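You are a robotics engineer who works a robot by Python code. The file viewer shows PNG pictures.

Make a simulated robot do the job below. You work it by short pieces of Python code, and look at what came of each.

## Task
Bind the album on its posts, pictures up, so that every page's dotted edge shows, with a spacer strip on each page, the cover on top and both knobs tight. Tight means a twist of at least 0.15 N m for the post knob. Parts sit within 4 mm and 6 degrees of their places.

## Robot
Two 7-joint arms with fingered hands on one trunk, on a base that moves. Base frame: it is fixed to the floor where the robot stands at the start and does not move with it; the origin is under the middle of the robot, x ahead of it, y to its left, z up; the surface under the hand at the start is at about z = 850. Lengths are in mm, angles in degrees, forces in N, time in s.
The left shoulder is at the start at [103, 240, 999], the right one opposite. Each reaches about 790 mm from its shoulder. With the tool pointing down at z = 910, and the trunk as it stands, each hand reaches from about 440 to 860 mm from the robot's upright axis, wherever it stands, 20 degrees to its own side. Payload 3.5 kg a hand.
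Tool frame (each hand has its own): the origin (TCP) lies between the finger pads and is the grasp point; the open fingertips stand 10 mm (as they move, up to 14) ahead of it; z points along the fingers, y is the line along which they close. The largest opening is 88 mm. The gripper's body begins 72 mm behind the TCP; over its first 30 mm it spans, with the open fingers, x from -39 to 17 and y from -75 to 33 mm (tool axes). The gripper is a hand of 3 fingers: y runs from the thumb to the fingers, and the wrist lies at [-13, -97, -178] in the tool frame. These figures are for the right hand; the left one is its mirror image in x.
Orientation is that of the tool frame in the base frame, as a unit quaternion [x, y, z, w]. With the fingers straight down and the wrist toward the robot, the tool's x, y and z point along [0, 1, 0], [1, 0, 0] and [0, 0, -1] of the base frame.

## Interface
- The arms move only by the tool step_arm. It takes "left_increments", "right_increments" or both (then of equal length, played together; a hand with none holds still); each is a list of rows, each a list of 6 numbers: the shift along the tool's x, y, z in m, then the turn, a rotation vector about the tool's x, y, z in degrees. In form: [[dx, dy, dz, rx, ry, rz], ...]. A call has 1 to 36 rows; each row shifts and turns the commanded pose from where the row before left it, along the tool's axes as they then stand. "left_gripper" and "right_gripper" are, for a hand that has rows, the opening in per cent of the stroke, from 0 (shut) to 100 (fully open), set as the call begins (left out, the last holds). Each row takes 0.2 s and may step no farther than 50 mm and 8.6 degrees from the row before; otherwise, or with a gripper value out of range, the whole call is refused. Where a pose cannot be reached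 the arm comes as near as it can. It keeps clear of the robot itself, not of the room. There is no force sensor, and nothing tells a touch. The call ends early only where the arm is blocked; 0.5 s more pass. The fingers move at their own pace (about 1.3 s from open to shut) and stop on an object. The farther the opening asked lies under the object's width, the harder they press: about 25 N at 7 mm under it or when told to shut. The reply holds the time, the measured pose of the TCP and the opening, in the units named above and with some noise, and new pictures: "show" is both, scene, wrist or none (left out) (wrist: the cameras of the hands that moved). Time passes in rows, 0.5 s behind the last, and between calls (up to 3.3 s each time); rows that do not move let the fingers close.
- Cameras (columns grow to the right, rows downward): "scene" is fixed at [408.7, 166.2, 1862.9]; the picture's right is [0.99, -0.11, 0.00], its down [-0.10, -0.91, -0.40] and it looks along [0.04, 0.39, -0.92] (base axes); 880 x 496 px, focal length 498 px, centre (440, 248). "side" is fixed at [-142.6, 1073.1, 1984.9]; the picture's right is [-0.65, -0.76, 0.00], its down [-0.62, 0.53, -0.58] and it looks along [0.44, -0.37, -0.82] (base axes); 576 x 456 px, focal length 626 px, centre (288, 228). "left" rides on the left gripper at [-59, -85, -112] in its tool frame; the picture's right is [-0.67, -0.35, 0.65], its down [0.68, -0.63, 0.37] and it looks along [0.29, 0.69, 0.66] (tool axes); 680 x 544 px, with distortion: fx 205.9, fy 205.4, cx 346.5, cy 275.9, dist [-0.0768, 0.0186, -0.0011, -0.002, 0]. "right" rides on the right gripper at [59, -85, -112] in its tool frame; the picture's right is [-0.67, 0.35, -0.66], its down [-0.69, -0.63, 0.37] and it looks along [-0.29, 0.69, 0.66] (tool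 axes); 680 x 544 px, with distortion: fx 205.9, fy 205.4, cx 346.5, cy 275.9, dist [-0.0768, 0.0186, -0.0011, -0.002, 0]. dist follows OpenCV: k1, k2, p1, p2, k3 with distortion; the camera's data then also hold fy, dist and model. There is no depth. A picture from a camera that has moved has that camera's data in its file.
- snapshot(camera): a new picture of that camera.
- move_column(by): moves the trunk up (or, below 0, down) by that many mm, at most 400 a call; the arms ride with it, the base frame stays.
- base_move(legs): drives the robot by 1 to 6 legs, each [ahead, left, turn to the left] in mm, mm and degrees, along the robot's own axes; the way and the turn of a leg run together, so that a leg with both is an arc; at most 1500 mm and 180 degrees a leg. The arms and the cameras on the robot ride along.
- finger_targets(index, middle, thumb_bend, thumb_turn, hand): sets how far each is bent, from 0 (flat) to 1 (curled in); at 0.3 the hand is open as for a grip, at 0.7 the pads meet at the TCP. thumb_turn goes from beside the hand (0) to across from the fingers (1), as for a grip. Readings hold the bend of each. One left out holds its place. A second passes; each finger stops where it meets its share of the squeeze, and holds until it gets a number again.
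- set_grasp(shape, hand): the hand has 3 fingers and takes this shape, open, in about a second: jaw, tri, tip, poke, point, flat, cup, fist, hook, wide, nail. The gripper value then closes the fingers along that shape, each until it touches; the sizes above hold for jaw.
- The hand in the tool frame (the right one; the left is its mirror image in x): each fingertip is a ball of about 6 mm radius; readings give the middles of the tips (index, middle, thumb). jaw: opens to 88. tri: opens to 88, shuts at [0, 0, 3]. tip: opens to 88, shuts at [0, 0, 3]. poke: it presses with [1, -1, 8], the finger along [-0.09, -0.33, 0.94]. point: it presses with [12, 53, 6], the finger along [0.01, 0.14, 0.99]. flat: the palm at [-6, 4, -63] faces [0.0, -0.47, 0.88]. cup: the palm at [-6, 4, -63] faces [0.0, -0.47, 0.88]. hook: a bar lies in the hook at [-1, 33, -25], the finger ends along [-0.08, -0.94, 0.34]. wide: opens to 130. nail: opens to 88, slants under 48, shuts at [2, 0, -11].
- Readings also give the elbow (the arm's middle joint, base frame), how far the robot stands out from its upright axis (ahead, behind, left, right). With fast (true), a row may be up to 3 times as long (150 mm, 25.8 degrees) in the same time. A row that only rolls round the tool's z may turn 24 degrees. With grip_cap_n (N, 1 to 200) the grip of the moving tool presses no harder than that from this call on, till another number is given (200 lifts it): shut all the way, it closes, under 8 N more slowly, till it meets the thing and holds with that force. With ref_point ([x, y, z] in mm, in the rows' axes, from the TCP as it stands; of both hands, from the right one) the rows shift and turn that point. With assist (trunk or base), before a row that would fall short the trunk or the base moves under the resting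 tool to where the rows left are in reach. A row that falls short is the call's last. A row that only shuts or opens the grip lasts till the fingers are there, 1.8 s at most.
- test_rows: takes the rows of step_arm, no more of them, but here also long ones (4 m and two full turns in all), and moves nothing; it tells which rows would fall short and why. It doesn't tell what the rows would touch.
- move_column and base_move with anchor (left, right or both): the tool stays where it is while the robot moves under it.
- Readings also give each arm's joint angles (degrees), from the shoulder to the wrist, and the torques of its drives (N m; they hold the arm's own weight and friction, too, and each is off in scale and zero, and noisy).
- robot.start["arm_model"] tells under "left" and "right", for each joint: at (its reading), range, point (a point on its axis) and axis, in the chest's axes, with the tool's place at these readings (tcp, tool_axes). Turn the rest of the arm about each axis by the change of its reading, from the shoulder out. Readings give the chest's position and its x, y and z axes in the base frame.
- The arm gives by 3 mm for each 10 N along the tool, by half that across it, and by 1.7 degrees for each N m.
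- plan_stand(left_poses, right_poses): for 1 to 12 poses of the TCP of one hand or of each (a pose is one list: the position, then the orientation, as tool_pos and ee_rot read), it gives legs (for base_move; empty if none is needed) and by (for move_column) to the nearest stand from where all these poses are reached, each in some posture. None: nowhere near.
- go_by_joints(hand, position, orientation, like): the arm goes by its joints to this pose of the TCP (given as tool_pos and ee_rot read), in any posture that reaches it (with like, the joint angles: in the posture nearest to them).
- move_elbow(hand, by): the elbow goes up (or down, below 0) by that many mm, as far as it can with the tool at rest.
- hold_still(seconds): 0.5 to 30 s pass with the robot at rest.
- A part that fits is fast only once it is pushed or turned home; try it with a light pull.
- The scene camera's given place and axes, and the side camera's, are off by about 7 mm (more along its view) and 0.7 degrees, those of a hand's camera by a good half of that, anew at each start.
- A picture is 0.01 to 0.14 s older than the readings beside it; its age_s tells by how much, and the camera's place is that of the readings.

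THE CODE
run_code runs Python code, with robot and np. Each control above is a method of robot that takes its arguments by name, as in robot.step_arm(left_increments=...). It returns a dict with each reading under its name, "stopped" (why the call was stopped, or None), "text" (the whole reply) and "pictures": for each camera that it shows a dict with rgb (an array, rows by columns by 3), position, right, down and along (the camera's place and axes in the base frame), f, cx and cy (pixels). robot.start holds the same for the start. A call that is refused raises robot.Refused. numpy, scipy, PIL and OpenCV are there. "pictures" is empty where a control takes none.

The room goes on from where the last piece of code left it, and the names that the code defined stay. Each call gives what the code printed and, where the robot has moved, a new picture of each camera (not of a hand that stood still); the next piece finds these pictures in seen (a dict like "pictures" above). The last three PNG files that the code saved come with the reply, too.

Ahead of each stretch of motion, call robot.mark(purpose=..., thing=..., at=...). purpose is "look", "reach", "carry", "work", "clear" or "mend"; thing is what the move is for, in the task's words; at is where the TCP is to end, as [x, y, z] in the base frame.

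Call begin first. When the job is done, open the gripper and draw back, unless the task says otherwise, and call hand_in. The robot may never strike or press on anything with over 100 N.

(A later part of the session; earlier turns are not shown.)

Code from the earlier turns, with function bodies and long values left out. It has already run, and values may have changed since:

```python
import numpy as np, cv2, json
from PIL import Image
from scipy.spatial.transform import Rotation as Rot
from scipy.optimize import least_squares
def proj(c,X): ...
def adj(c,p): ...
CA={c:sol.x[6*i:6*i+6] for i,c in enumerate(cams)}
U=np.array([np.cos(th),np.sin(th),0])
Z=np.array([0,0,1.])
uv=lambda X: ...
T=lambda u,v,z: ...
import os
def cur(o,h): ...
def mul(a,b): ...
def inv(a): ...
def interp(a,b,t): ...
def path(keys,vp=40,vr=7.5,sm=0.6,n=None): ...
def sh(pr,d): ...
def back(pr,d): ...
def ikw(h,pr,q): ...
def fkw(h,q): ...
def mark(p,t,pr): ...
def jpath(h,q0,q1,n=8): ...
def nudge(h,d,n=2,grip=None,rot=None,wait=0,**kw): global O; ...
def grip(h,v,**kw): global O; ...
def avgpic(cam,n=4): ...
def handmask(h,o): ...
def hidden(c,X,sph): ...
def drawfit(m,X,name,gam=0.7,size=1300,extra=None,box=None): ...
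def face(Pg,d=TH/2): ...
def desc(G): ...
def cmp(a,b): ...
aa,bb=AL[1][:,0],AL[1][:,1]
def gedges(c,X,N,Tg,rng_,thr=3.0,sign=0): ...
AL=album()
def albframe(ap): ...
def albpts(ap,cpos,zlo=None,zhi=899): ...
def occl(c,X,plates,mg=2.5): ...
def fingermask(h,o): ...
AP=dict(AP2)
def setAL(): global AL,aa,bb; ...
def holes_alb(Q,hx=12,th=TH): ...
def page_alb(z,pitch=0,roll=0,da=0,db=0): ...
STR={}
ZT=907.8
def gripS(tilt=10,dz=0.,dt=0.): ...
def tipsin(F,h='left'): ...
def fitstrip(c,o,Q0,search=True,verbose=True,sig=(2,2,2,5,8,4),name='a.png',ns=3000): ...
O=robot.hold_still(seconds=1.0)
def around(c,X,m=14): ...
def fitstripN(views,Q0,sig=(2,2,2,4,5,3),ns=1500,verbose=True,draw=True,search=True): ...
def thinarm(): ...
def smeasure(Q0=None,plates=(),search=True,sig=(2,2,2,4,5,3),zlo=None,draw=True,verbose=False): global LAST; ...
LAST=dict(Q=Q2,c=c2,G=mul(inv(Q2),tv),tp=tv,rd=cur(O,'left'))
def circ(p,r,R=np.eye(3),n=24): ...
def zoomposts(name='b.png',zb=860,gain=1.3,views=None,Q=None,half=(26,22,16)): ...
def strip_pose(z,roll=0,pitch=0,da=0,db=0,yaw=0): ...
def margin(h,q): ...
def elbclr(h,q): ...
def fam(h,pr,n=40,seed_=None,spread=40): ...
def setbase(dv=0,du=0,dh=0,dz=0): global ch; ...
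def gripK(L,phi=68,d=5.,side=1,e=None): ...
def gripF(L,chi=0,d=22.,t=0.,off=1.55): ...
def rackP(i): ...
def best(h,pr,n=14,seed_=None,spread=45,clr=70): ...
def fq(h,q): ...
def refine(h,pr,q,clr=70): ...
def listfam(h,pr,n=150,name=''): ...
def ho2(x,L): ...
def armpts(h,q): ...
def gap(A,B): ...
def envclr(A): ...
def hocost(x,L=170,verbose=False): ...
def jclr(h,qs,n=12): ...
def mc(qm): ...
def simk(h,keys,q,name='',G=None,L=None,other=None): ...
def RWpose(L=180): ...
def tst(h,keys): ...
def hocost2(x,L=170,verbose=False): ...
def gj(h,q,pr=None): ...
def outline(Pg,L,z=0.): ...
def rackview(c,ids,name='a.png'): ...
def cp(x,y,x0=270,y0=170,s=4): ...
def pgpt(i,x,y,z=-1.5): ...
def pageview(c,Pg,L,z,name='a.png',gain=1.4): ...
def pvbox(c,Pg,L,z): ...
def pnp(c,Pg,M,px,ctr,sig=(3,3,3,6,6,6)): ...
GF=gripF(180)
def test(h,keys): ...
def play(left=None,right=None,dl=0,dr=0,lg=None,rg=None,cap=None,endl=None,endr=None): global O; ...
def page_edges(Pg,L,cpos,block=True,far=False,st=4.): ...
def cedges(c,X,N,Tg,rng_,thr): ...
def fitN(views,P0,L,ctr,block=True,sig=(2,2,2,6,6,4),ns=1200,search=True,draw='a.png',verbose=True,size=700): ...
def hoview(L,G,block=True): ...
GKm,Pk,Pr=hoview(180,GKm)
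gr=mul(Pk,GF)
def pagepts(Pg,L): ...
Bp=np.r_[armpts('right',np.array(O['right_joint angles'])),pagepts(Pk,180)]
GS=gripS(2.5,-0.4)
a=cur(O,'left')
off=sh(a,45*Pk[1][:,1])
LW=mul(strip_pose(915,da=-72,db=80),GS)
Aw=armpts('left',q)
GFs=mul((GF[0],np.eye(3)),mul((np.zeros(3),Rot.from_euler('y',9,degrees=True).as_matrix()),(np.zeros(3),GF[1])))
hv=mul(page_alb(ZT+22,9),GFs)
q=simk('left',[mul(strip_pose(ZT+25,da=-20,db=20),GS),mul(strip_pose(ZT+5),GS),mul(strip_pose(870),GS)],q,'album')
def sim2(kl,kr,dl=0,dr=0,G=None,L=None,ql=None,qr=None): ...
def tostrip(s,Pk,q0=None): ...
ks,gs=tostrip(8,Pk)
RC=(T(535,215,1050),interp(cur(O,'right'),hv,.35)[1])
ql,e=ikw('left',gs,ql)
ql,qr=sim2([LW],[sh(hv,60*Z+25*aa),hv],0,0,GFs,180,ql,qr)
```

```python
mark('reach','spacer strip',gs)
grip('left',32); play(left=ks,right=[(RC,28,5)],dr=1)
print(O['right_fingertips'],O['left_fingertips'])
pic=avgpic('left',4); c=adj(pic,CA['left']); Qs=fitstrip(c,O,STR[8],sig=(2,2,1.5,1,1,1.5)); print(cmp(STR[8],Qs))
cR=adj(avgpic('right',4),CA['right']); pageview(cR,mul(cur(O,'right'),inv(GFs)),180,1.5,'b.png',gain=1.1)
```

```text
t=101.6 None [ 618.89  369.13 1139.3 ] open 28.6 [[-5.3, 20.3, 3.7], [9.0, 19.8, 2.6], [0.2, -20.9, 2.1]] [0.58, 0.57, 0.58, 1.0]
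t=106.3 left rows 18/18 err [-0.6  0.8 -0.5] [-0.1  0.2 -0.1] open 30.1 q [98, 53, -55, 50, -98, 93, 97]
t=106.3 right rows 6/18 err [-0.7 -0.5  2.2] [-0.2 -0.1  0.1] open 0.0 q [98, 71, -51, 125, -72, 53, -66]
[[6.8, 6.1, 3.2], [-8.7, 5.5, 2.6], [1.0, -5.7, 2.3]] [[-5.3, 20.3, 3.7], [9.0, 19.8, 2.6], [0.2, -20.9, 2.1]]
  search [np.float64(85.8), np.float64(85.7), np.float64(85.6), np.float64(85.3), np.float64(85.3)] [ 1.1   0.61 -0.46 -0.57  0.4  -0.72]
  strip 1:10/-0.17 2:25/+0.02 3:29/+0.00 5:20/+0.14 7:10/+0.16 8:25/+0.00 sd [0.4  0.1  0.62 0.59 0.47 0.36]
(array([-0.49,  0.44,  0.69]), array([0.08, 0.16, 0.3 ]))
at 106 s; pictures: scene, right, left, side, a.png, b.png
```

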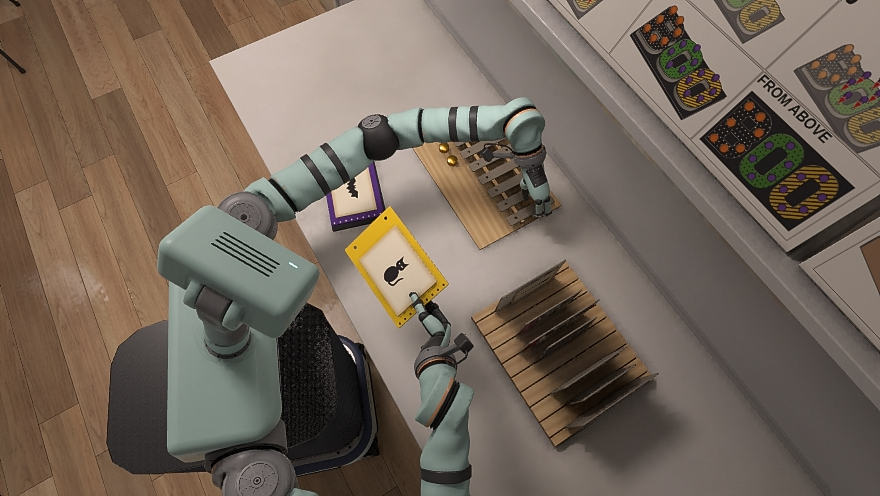

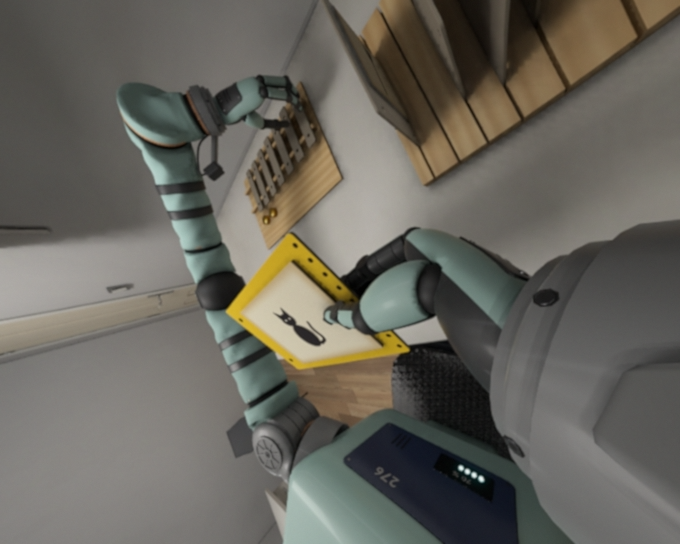

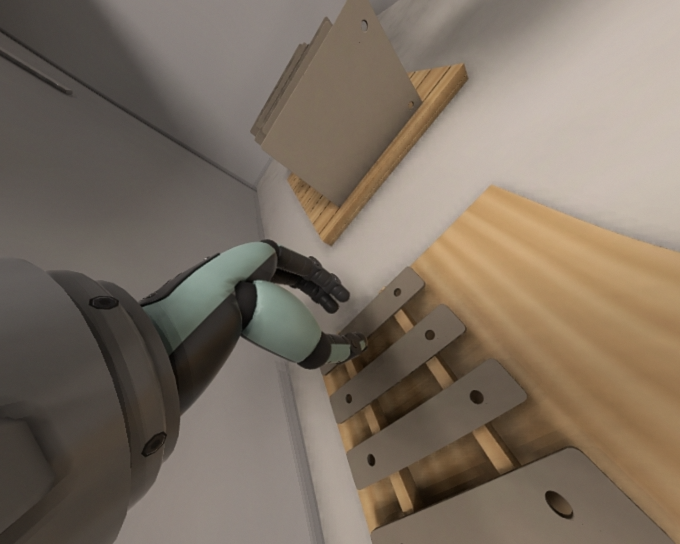

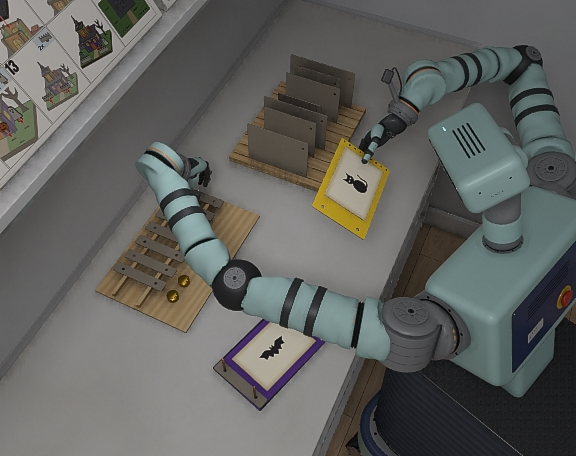

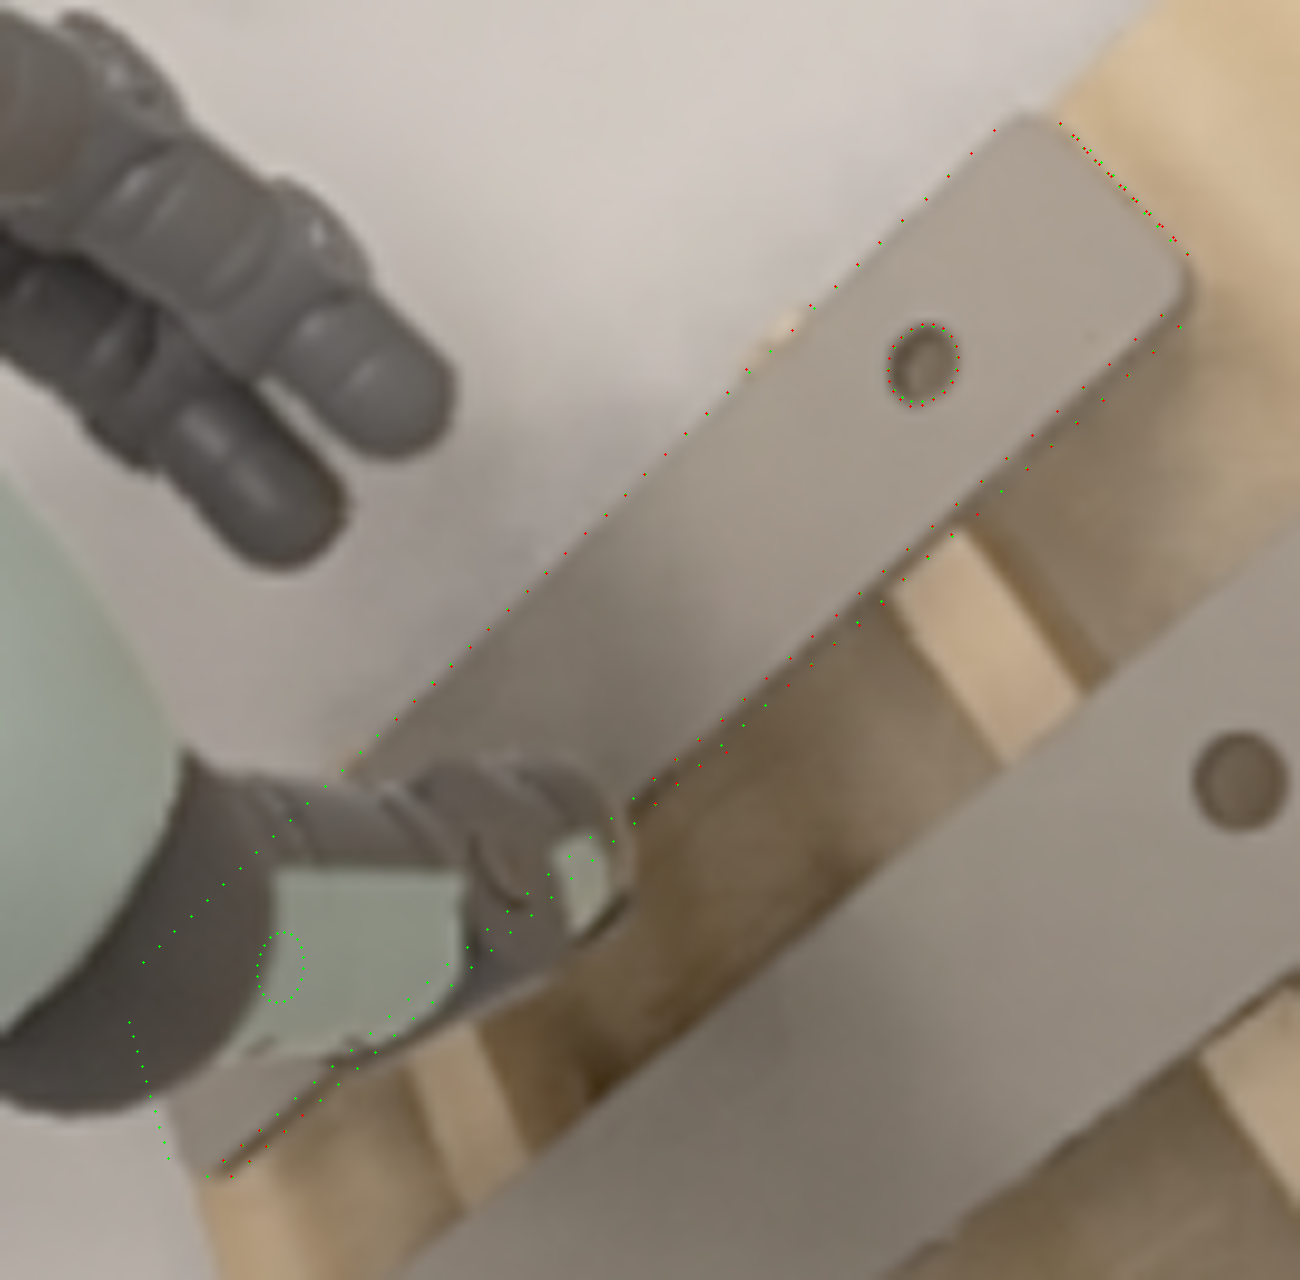

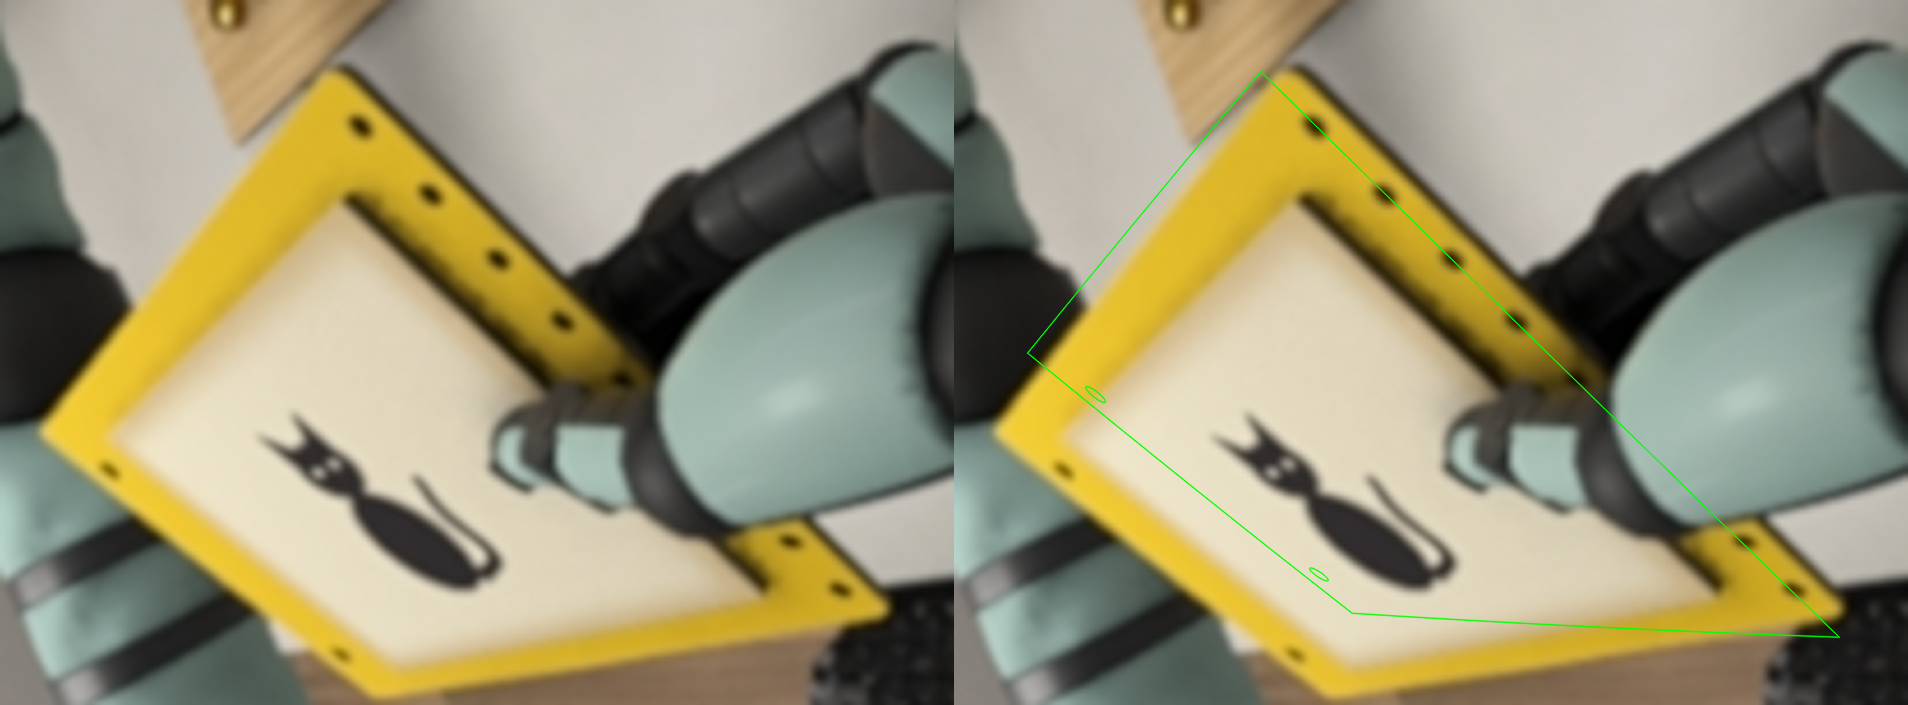

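```python
def settle(h,g,tol=(1.2,1.2,0.7),R=None,tries=2):
    for k in range(tries):
        d=g[0]-cur(O,h)[0]
        if (np.abs(uv(d))<=tol).all(): break
        nudge(h,d,n=1)
GS=gripS(2.5,-1.0); Qs=(Qs[0]-0.3*Z,Qs[1]); gs=mul(Qs,GS); mark('reach','spacer strip',gs)
play(left=[(gs,11,5)]); settle('left',gs,tries=1)
print(tipsin(Qs))
c=adj(avgpic('left',4),CA['left']); Qs2=fitstrip(c,O,Qs,sig=(1,1,1,.5,.5,1),ns=500); print(cmp(Qs,Qs2),tipsin(Qs2))
```

```text
t=107.3 left rows 4/4 err [ 0.2 -0.9  1.4] [-0.3  0.1  0.2] open 30.1 q [96, 53, -55, 50, -98, 90, 97]
t=107.8 None moved [ 1.23  0.75 -1.2 ] at [877.79 309.86 872.3 ] open 30.1 [[-5.3, 20.3, 3.7], [9.0, 19.8, 2.6], [0.2, -20.9, 2.1]]
[[32.4, -5.9, -3.2], [32.0, 8.3, -1.5], [-8.7, -0.3, -1.5]]
  search [np.float64(78.1), np.float64(78.0), np.float64(78.0), np.float64(78.0), np.float64(78.0)] [ 1.06 -1.1   0.43 -0.02  0.03  0.08]
  strip 1:10/-0.26 2:23/-0.02 3:32/-0.00 5:20/+0.08 7:10/+0.16 8:15/+0.24 sd [0.4  0.08 0.49 0.43 0.35 0.35]
(array([ 0.06, -1.27,  1.26]), array([ 0.31, -0.29,  0.21])) [[32.3, -4.8, -4.6], [32.0, 9.4, -2.9], [-8.8, 0.9, -2.8]]
at 108 s; pictures: scene, left, side, a.png
```

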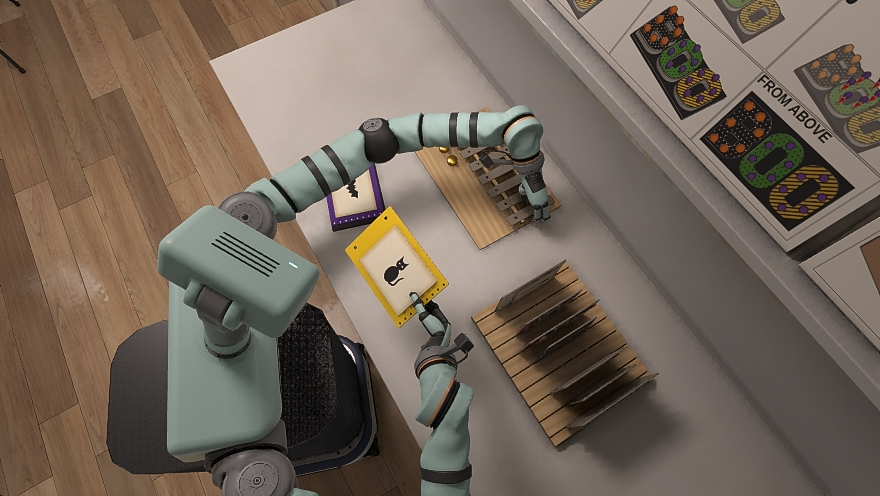

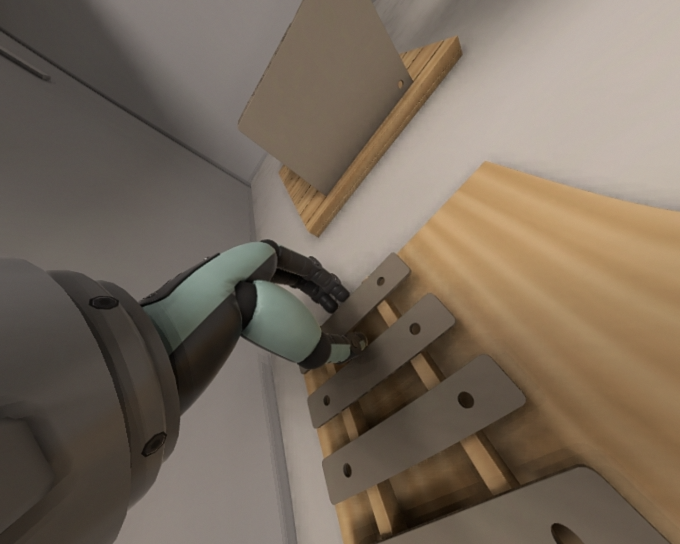

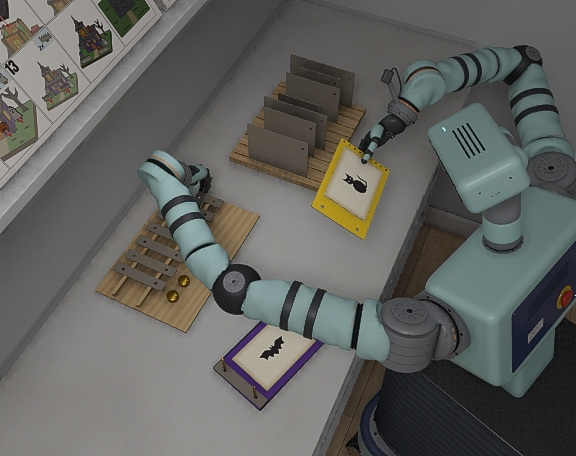

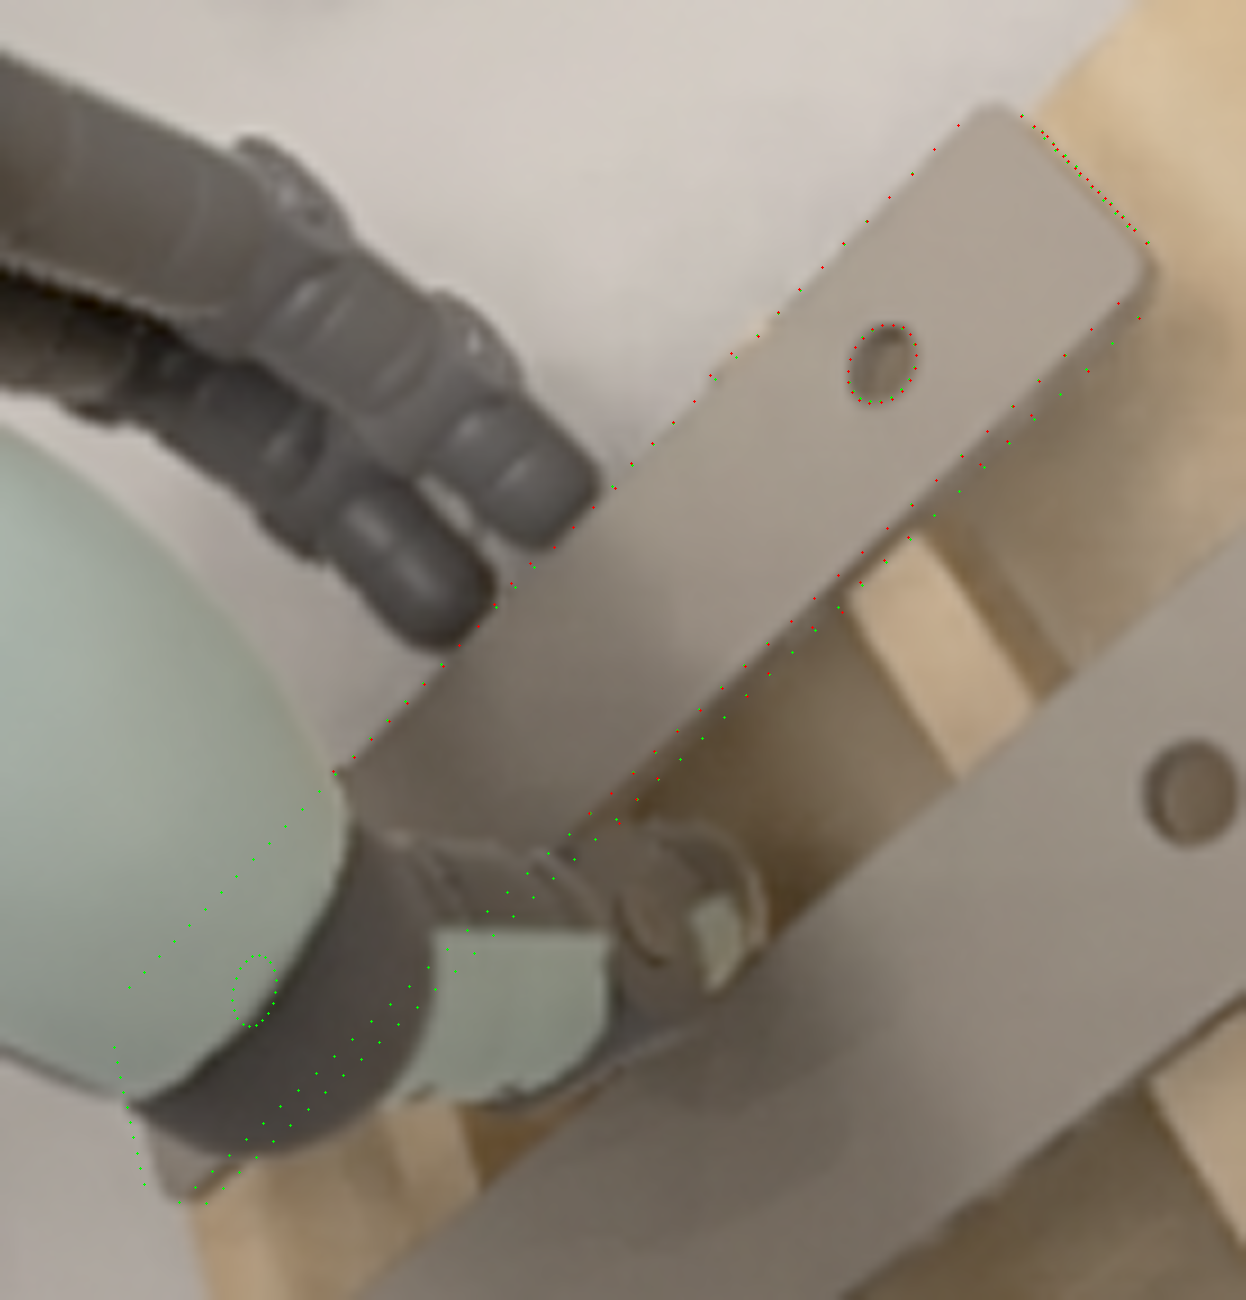

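```python
grip('left',0,grip_cap_n=7); a=cur(O,'left')
LW=mul(strip_pose(915,da=-72,db=80),GS); mark('carry','spacer strip',LW)
play(left=[(sh(a,16*Z),8,5)]); print(O['left_fingertips'])
c=adj(avgpic('left',4),CA['left']); Q0=mul(cur(O,'left'),inv(GS)); Qh=fitstrip(c,O,Q0,sig=(1,1.5,1.5,5,6,3),ns=1500); GSm=mul(inv(Qh),cur(O,'left')); print(desc(GSm),tipsin(Qh))
```

```text
t=108.9 None [877.66 309.81 872.6 ] open 20.1 [[-4.9, 14.7, 2.9], [9.1, 13.5, 3.3], [-0.6, -16.3, 2.0]] [0.63, 0.63, 0.6, 1.0]
t=110.0 left rows 4/4 err [-1.2 -0.7 -0.7] [0. 0. 0.] open 18.3 q [97, 53, -55, 50, -98, 92, 97]
[[-4.9, 14.7, 2.9], [8.7, 12.8, 4.3], [-0.6, -16.3, 2.0]]
  search [np.float64(67.5), np.float64(67.4), np.float64(67.4), np.float64(66.9), np.float64(66.6)] [-1.33 -0.88 -0.73 -2.15  2.08  4.42]
  strip 0:2/+0.01 1:10/-0.18 2:24/-0.03 3:29/+0.00 5:18/+0.31 7:10/+0.11 8:24/+0.09 sd [0.32 0.09 0.38 0.37 0.41 0.29]
pos [13.  -1.3  1.3] z_tool [ 0.02  0.07 -1.  ] y_tool [ 1.   -0.07  0.01] [[27.4, -7.1, -1.8], [26.5, 6.7, -2.2], [-3.2, -0.5, -0.9]]
at 110 s; pictures: scene, left, side, a.png
```

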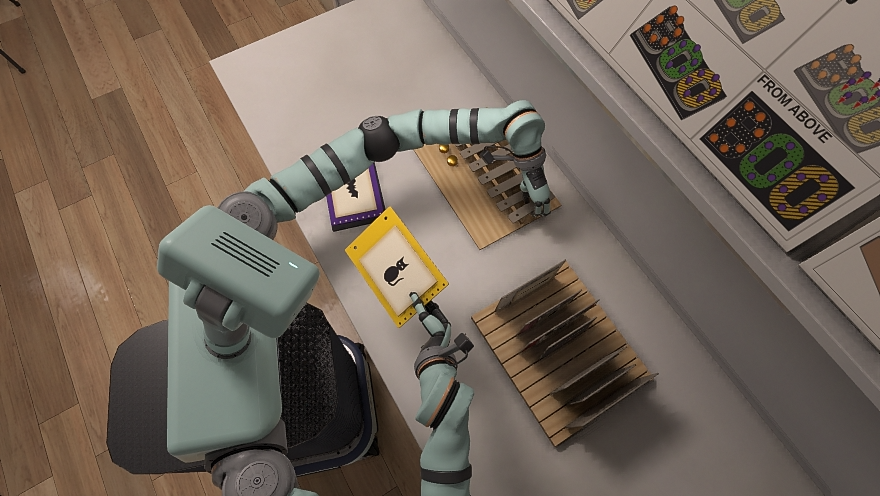

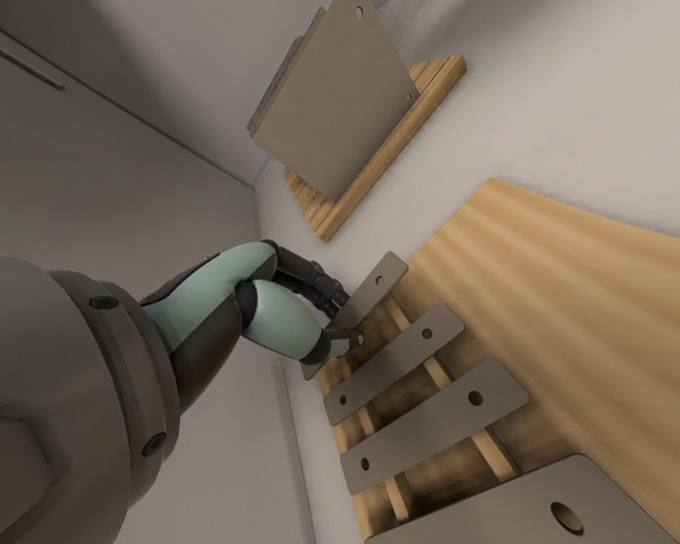

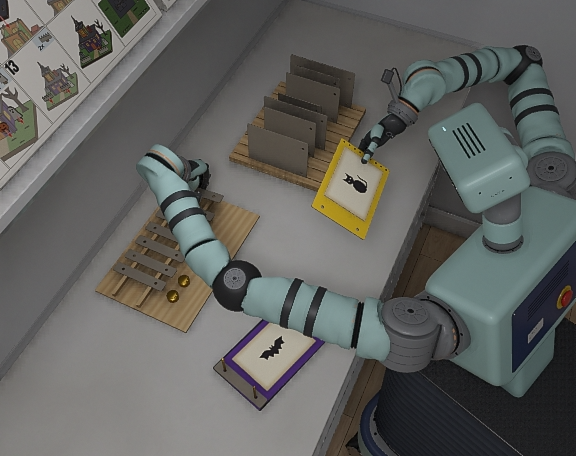

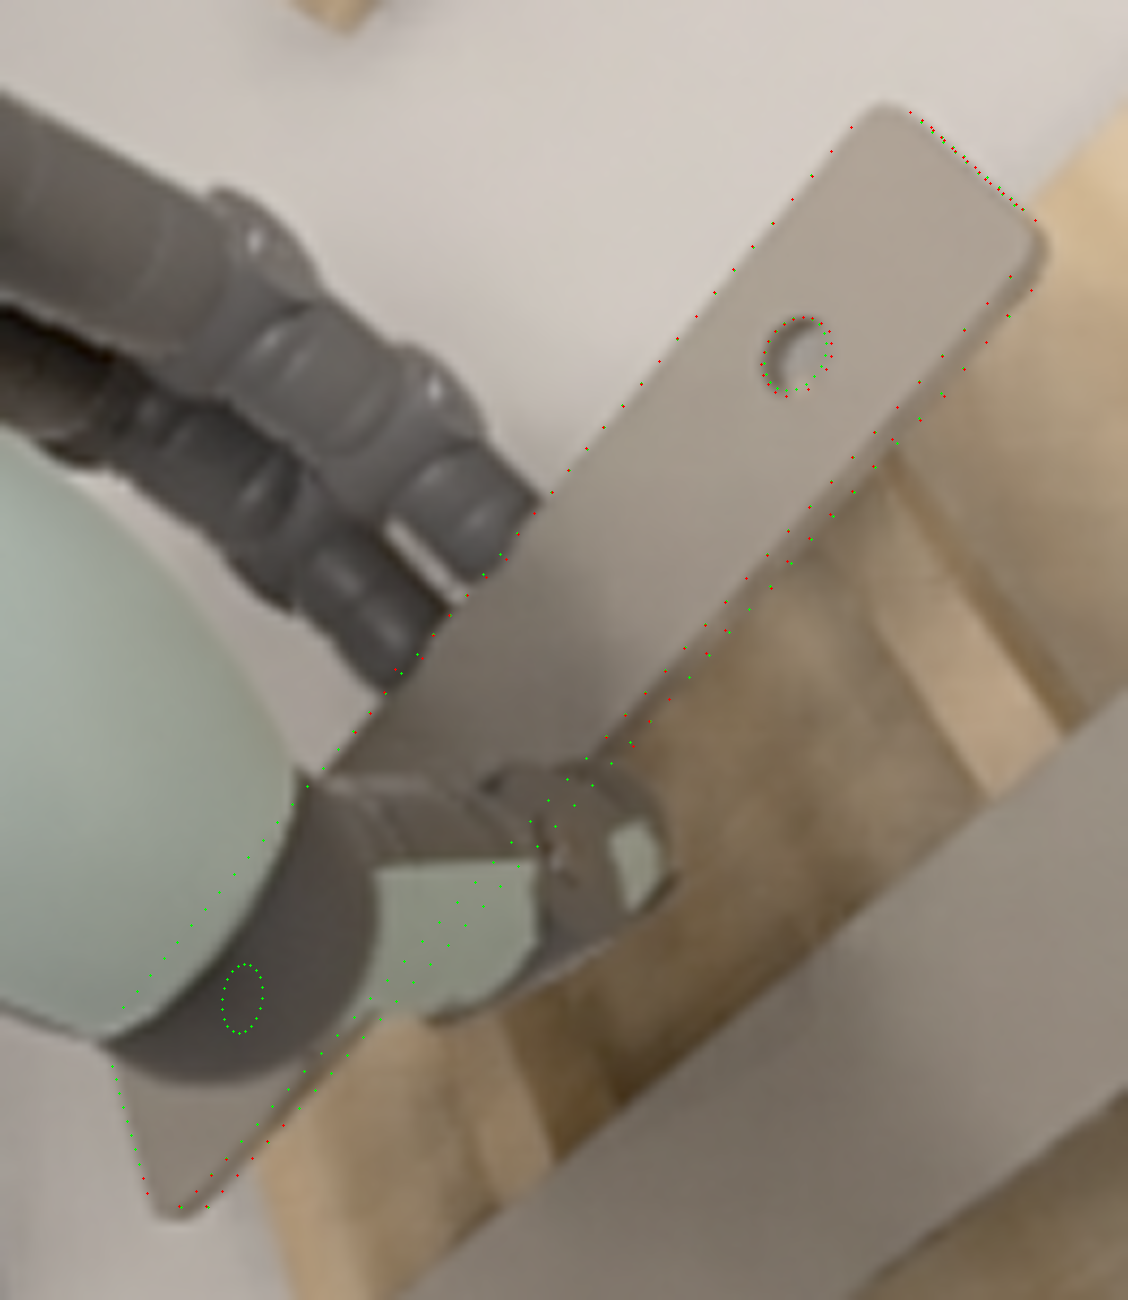

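```python
def inright(L,G,block=True,sig=(2,2,.8,4,5,3),**kw):
    cR=adj(avgpic('right',4),CA['right']); tp=cur(O,'right')
    P_=fitN([(cR,handmask('right',O),1.)],mul(tp,inv(G)),L,G[0],block,sig=sig,size=900,**kw); Gn=mul(inv(P_),tp); print(' in right',desc(Gn),tipsin(P_,'right')); return Gn
GFm=inright(180,GF)
```

```text
search [188, 187, 186, 185, 185] [-0.8 -1.4 -0.3 -1.2 -0.7  1.8]
  page 0:40/-0.32 1:43/-0.34 2:26/-0.28 3:12/-0.48 4:14/+0.13 5:14/+0.16 9:10/+0.67 10:31/-0.09 11:26/+0.35 12:23/+0.22 13:10/+0.26
 in right pos [162.4   1.5   4.8] z_tool [-1.    0.04 -0.  ] y_tool [ 0.    0.03 -1.  ] [[159.1, 6.7, -1.0], [159.5, -6.9, -1.0], [160.1, 2.4, 10.5]]
at 110 s; pictures: a.png
```

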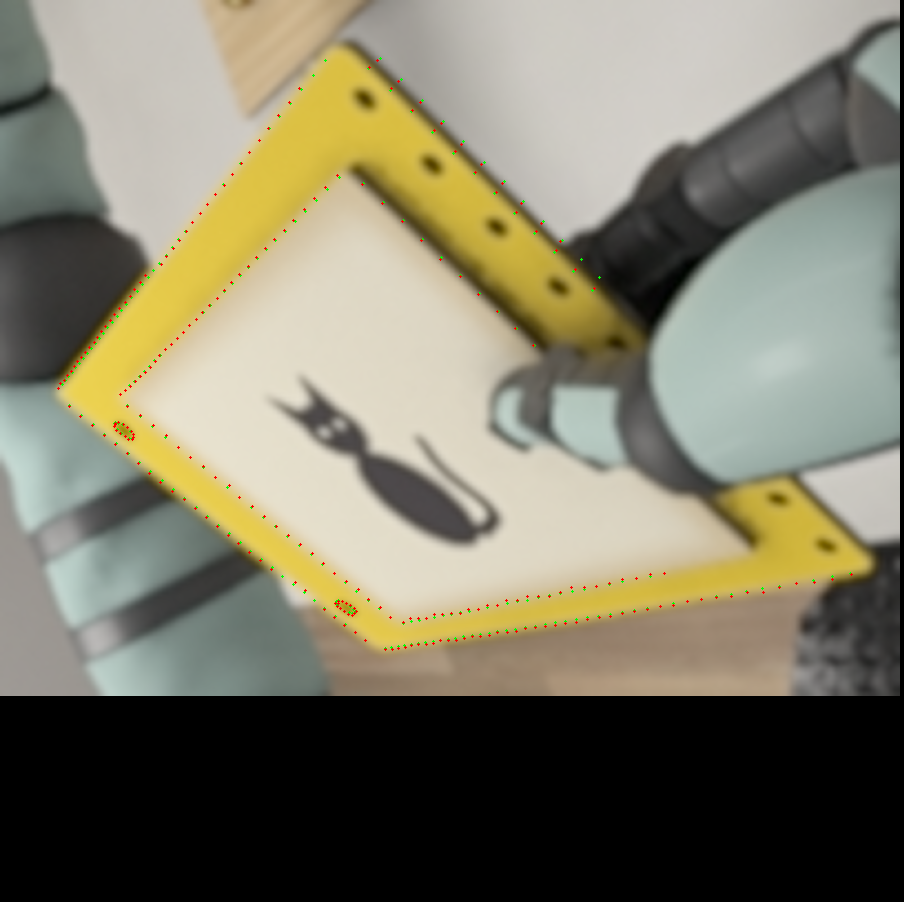

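```python
GFm=(np.array([158.6,1.2,1.9]),GFm[1]); hv=mul(page_alb(ZT+14,7),GFm); a=cur(O,'left'); LW=mul(strip_pose(915,da=-72,db=80),GSm)
kl=[(sh(a,45*Z-8*U),30,6),sh(LW,28*Z),LW]; kr=[sh(hv,55*Z+30*aa),(hv,25,6)]
sim2(kl,kr,0,6,GFm,180); mark('carry','page (second longest)',hv)
play(left=kl,right=kr,dr=6)
```

```text
gap [107, 106, 106, 114, 124, 133, 139, 128, 111, 91, 80, 81, 86, 74, 64, 53, 48, 46]
err 0 margins 28 17 J4min 50 [62, 119, -59, 79, -64, 114, 29] m28 [126, 12, -77, 100, -116, 50, 22] m35
t=114.5 left rows 15/17 err [-2.   0.3  0.9] [ 0.2 -0.5 -0.5] open 18.3 q [62, 121, -58, 81, -63, 114, 30]
t=114.5 right rows 11/17 err [0.1 2.8 0.5] [-0.1 -0.  -0.3] open 0.0 q [126, 12, -76, 100, -118, 51, 23]
at 115 s; pictures: scene, right, left, side
```

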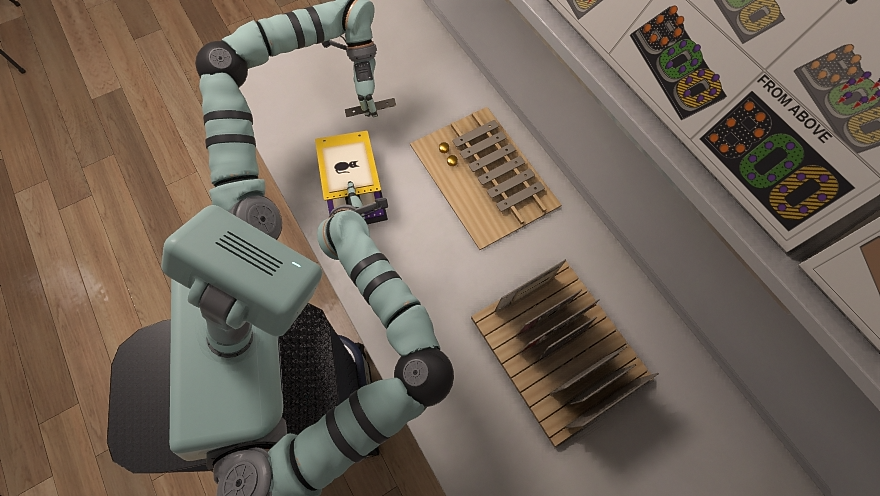

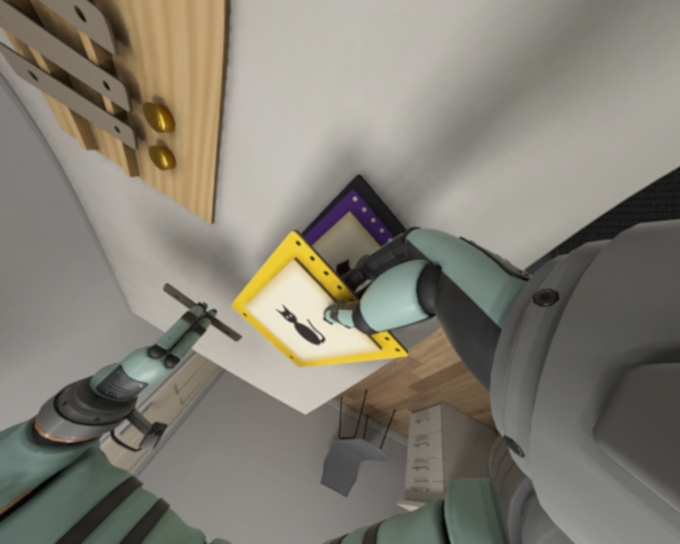

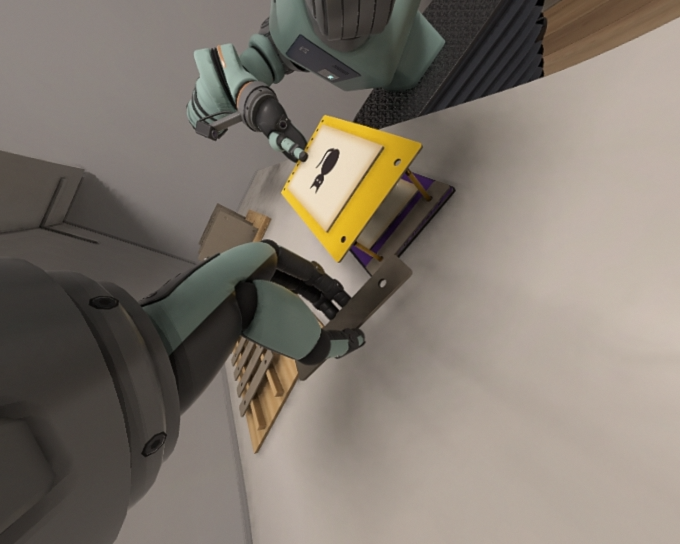

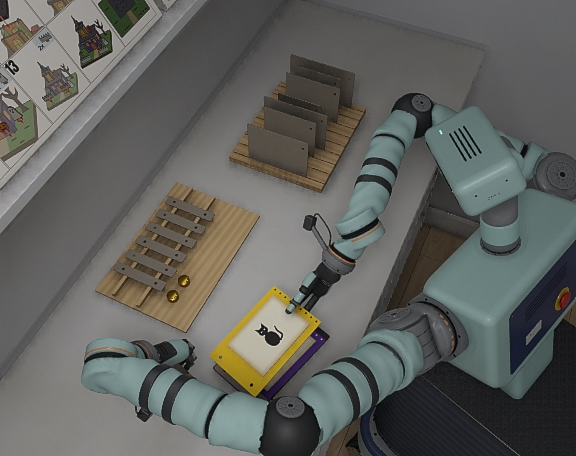

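```python
FX={k:{kk:vv for kk,vv in v[0].items() if kk!='rgb'} for k,v in zip(('scene','side'),LAST['views'][1:])}
def fixedpic(cam,n=4): c=dict(FX[cam]); c['rgb']=avgpic(cam,n)['rgb']; return c
def armspheres(h,k=1.):
    A=armpts(h,np.array(O[h+'_joint angles'])); A2=[]
    for a,b in zip(A[:-7],A[1:-6]): A2+=[a,(a+b)/2]
    tp=cur(O,h); s=1 if h=='right' else -1; cam=tp[0]+tp[1]@np.array([59*s,-85,-118]); root=tp[0]+tp[1]@np.array([15*s,-50,-112])
    return [(a[:3],a[3]*k) for a in A2]+[(root+(cam-root)*t,14+8*t) for t in np.linspace(0,1,5)]+handmask(h,O)+fingermask(h,O)
def fitalb2(views,vss,keys=('x','y','yaw'),zlo=862,zhi=904,skips=None,rngs=(3,2,1.5,1.2),draw=None):
    """album pose and camera corrections, with a prior of its own for each camera"""
    global AP
    x=np.zeros(len(keys)+6*len(views)); vss=np.array(vss,float); skips=skips or [()]*len(views)
    def un(x):
        a=dict(AP)
        for k,v in zip(keys,x): a[k]=AP[k]+v
        return a,[adj(v[0],x[len(keys)+6*i:][:6]) for i,v in enumerate(views)]
    for r_ in rngs:
        a,cs_=un(x); ms=[]
        for c,(c0,sph,pl_),sk in zip(cs_,views,skips):
            X,N,Tg,tag=albpts(a,c0['position'],zlo,zhi); rr=r_ if 'dist' in c else min(r_,1.2)
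            e,n,ok=gedges(c,X,N,Tg,rr,3,1); e2,_,ok2=cedges(c,X,N,Tg,min(rr,2),3); k=tag>=4; e[k]=e2[k]; ok[k]=ok2[k]
            ok&=~hidden(c,X,sph)&~occl(c,X,pl_)&~np.isin(tag,sk)
            F=albframe(a); ps_=[(F[0]+b*F[1][:,1]+z*Z,5) for b in(-40,40) for z in np.arange(856,911,3)]
            ok&=~(hidden(c,X,ps_)&(tag<4)); ms.append((c,e,n,ok,tag))
        def rs(x):
            a,cs_=un(x); return np.concatenate([(((proj(c,albpts(a,v[0]['position'],zlo,zhi)[0])-m[1])*m[2]).sum(1)/np.where(m[4]<4,.5,.4))[m[3]] for c,m,v in zip(cs_,ms,views)]+[x[:len(keys)]/2,(x[len(keys):].reshape(-1,6)/vss).ravel()])
        x=least_squares(rs,x,loss='cauchy',f_scale=1.5).x
    a,cs_=un(x); ims=[]
    for i,(c,m,v) in enumerate(zip(cs_,ms,views)):
        X=albpts(a,v[0]['position'],zlo,zhi)[0]; r=((proj(c,X)-m[1])*m[2]).sum(1); ok,tag=m[3],m[4]
        print('  alb',' '.join(f'{t}:{(ok&(tag==t)).sum()}/{np.median(r[ok&(tag==t)]):+.2f}' for t in np.unique(tag) if (ok&(tag==t)).any()),'cam',x[len(keys)+6*i:][:6].round(2))
        if draw: drawfit((c,m[1],m[2],ok),X,'t.png',gam=0.7,size=700); im=np.array(Image.open('t.png')); ims.append(np.pad(im,((0,702-im.shape[0]),(0,4),(0,0))))
    if draw: os.remove('t.png'); Image.fromarray(np.concatenate(ims,1)).save(draw)
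    print('  album shift',((np.array([a['x'],a['y'],0])-AL[0])@AL[1])[:2].round(2),'yaw',round(a['yaw']-AP['yaw'],2)); AP=a; setAL(); return cs_
def pmeasure(L,G,block=True,zlo=862,draw=True,P0=None,reg=True,sig=(2.5,2.5,1.5,2,1.5,1.5)):
    global PLAST
    tp=cur(O,'right'); P0=P0 or mul(tp,inv(G)); cL=adj(avgpic('left',4),CA['left']); Qs=mul(cur(O,'left'),inv(GSm))
    sL=handmask('left',O)+fingermask('left',O)+handmask('right',O); sF=armspheres('left')+armspheres('right'); plS=[(Qs,0,24,60)]; plP=[(face(P0),-1,L+1,61)]
    vs=[(cL,sL,plS+plP)]+[(fixedpic(k),sF,plS+plP) for k in('scene','side')]
    if reg:
        cs_=fitalb2(vs,[(1.2,1.2,.5,.12,.12,.12)]+[(.1,.1,.1,.001,.001,.001)]*2,zlo=zlo,skips=[(),(4,5,6,7),(4,5,6,7)],draw='b.png' if draw else None)
    else: cs_=[dict(v0[0],rgb=v[0]['rgb']) for v0,v in zip(PLAST['views'],vs)]
    views=[(c,v[1],1.,plS) for c,v in zip(cs_,vs)]
    P_=fitN(views,P0,L,(12,0,0),block,sig=sig,draw='a.png' if draw else None); h,pi,ro=holes_alb(face(P_))
    print(' near',h[0].round(2),' far',h[1].round(2),f'pitch {pi:.1f} roll {ro:.1f}'); Gn=mul(inv(P_),tp); print(' ',desc(Gn))
    PLAST=dict(P=P_,G=Gn,h=h,views=views); return Gn
GFm=pmeasure(180,GFm)
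```

```text
alb 0:24/+0.01 1:19/-0.01 2:22/+0.06 4:21/-0.07 5:21/-0.09 6:21/-0.11 7:21/-0.03 cam [ 0.2   1.7   0.03 -0.11 -0.03  0.11]
  alb 1:2/-0.01 2:15/-1.02 3:7/-0.09 cam [-0.04 -0.   -0.    0.   -0.   -0.  ]
  alb 0:8/-0.04 1:45/-0.03 2:1/+0.41 3:3/+0.07 cam [-0.02 -0.03  0.01  0.   -0.    0.  ]
  album shift [0.26 0.58] yaw -0.14
  search [537, 537, 537, 537, 536] [ 0.2  3.8 -5.9 -3.6 -1.8 -0.2]
  page 0:43/-0.17 1:43/-0.06 2:28/-0.10 3:23/-0.25 4:14/-0.10 5:14/-0.01 8:19/+0.45 10:31/+0.19 11:31/+0.49 12:23/-0.14 13:19/+0.34
  page 0:43/-0.01 1:43/-0.04 2:28/-0.02 4:14/-0.17 5:14/+0.11 9:15/-0.02 10:30/+0.54 11:31/+0.40 12:23/+0.31 13:16/+0.63
  page 0:43/+0.60 3:21/+0.32 4:14/-0.13 5:8/-0.40 7:37/+0.38 8:19/+0.06 10:22/+0.83 11:31/+0.13 12:23/+0.31 13:1/+0.89
 near [ -1.89   2.3  917.47]  far [ -1.29   2.19 913.34] pitch 9.1 roll 3.0
  pos [158.3  -2.4   3.3] z_tool [-1.    0.03  0.04] y_tool [-0.03  0.09 -1.  ]
at 115 s; pictures: b.png
```

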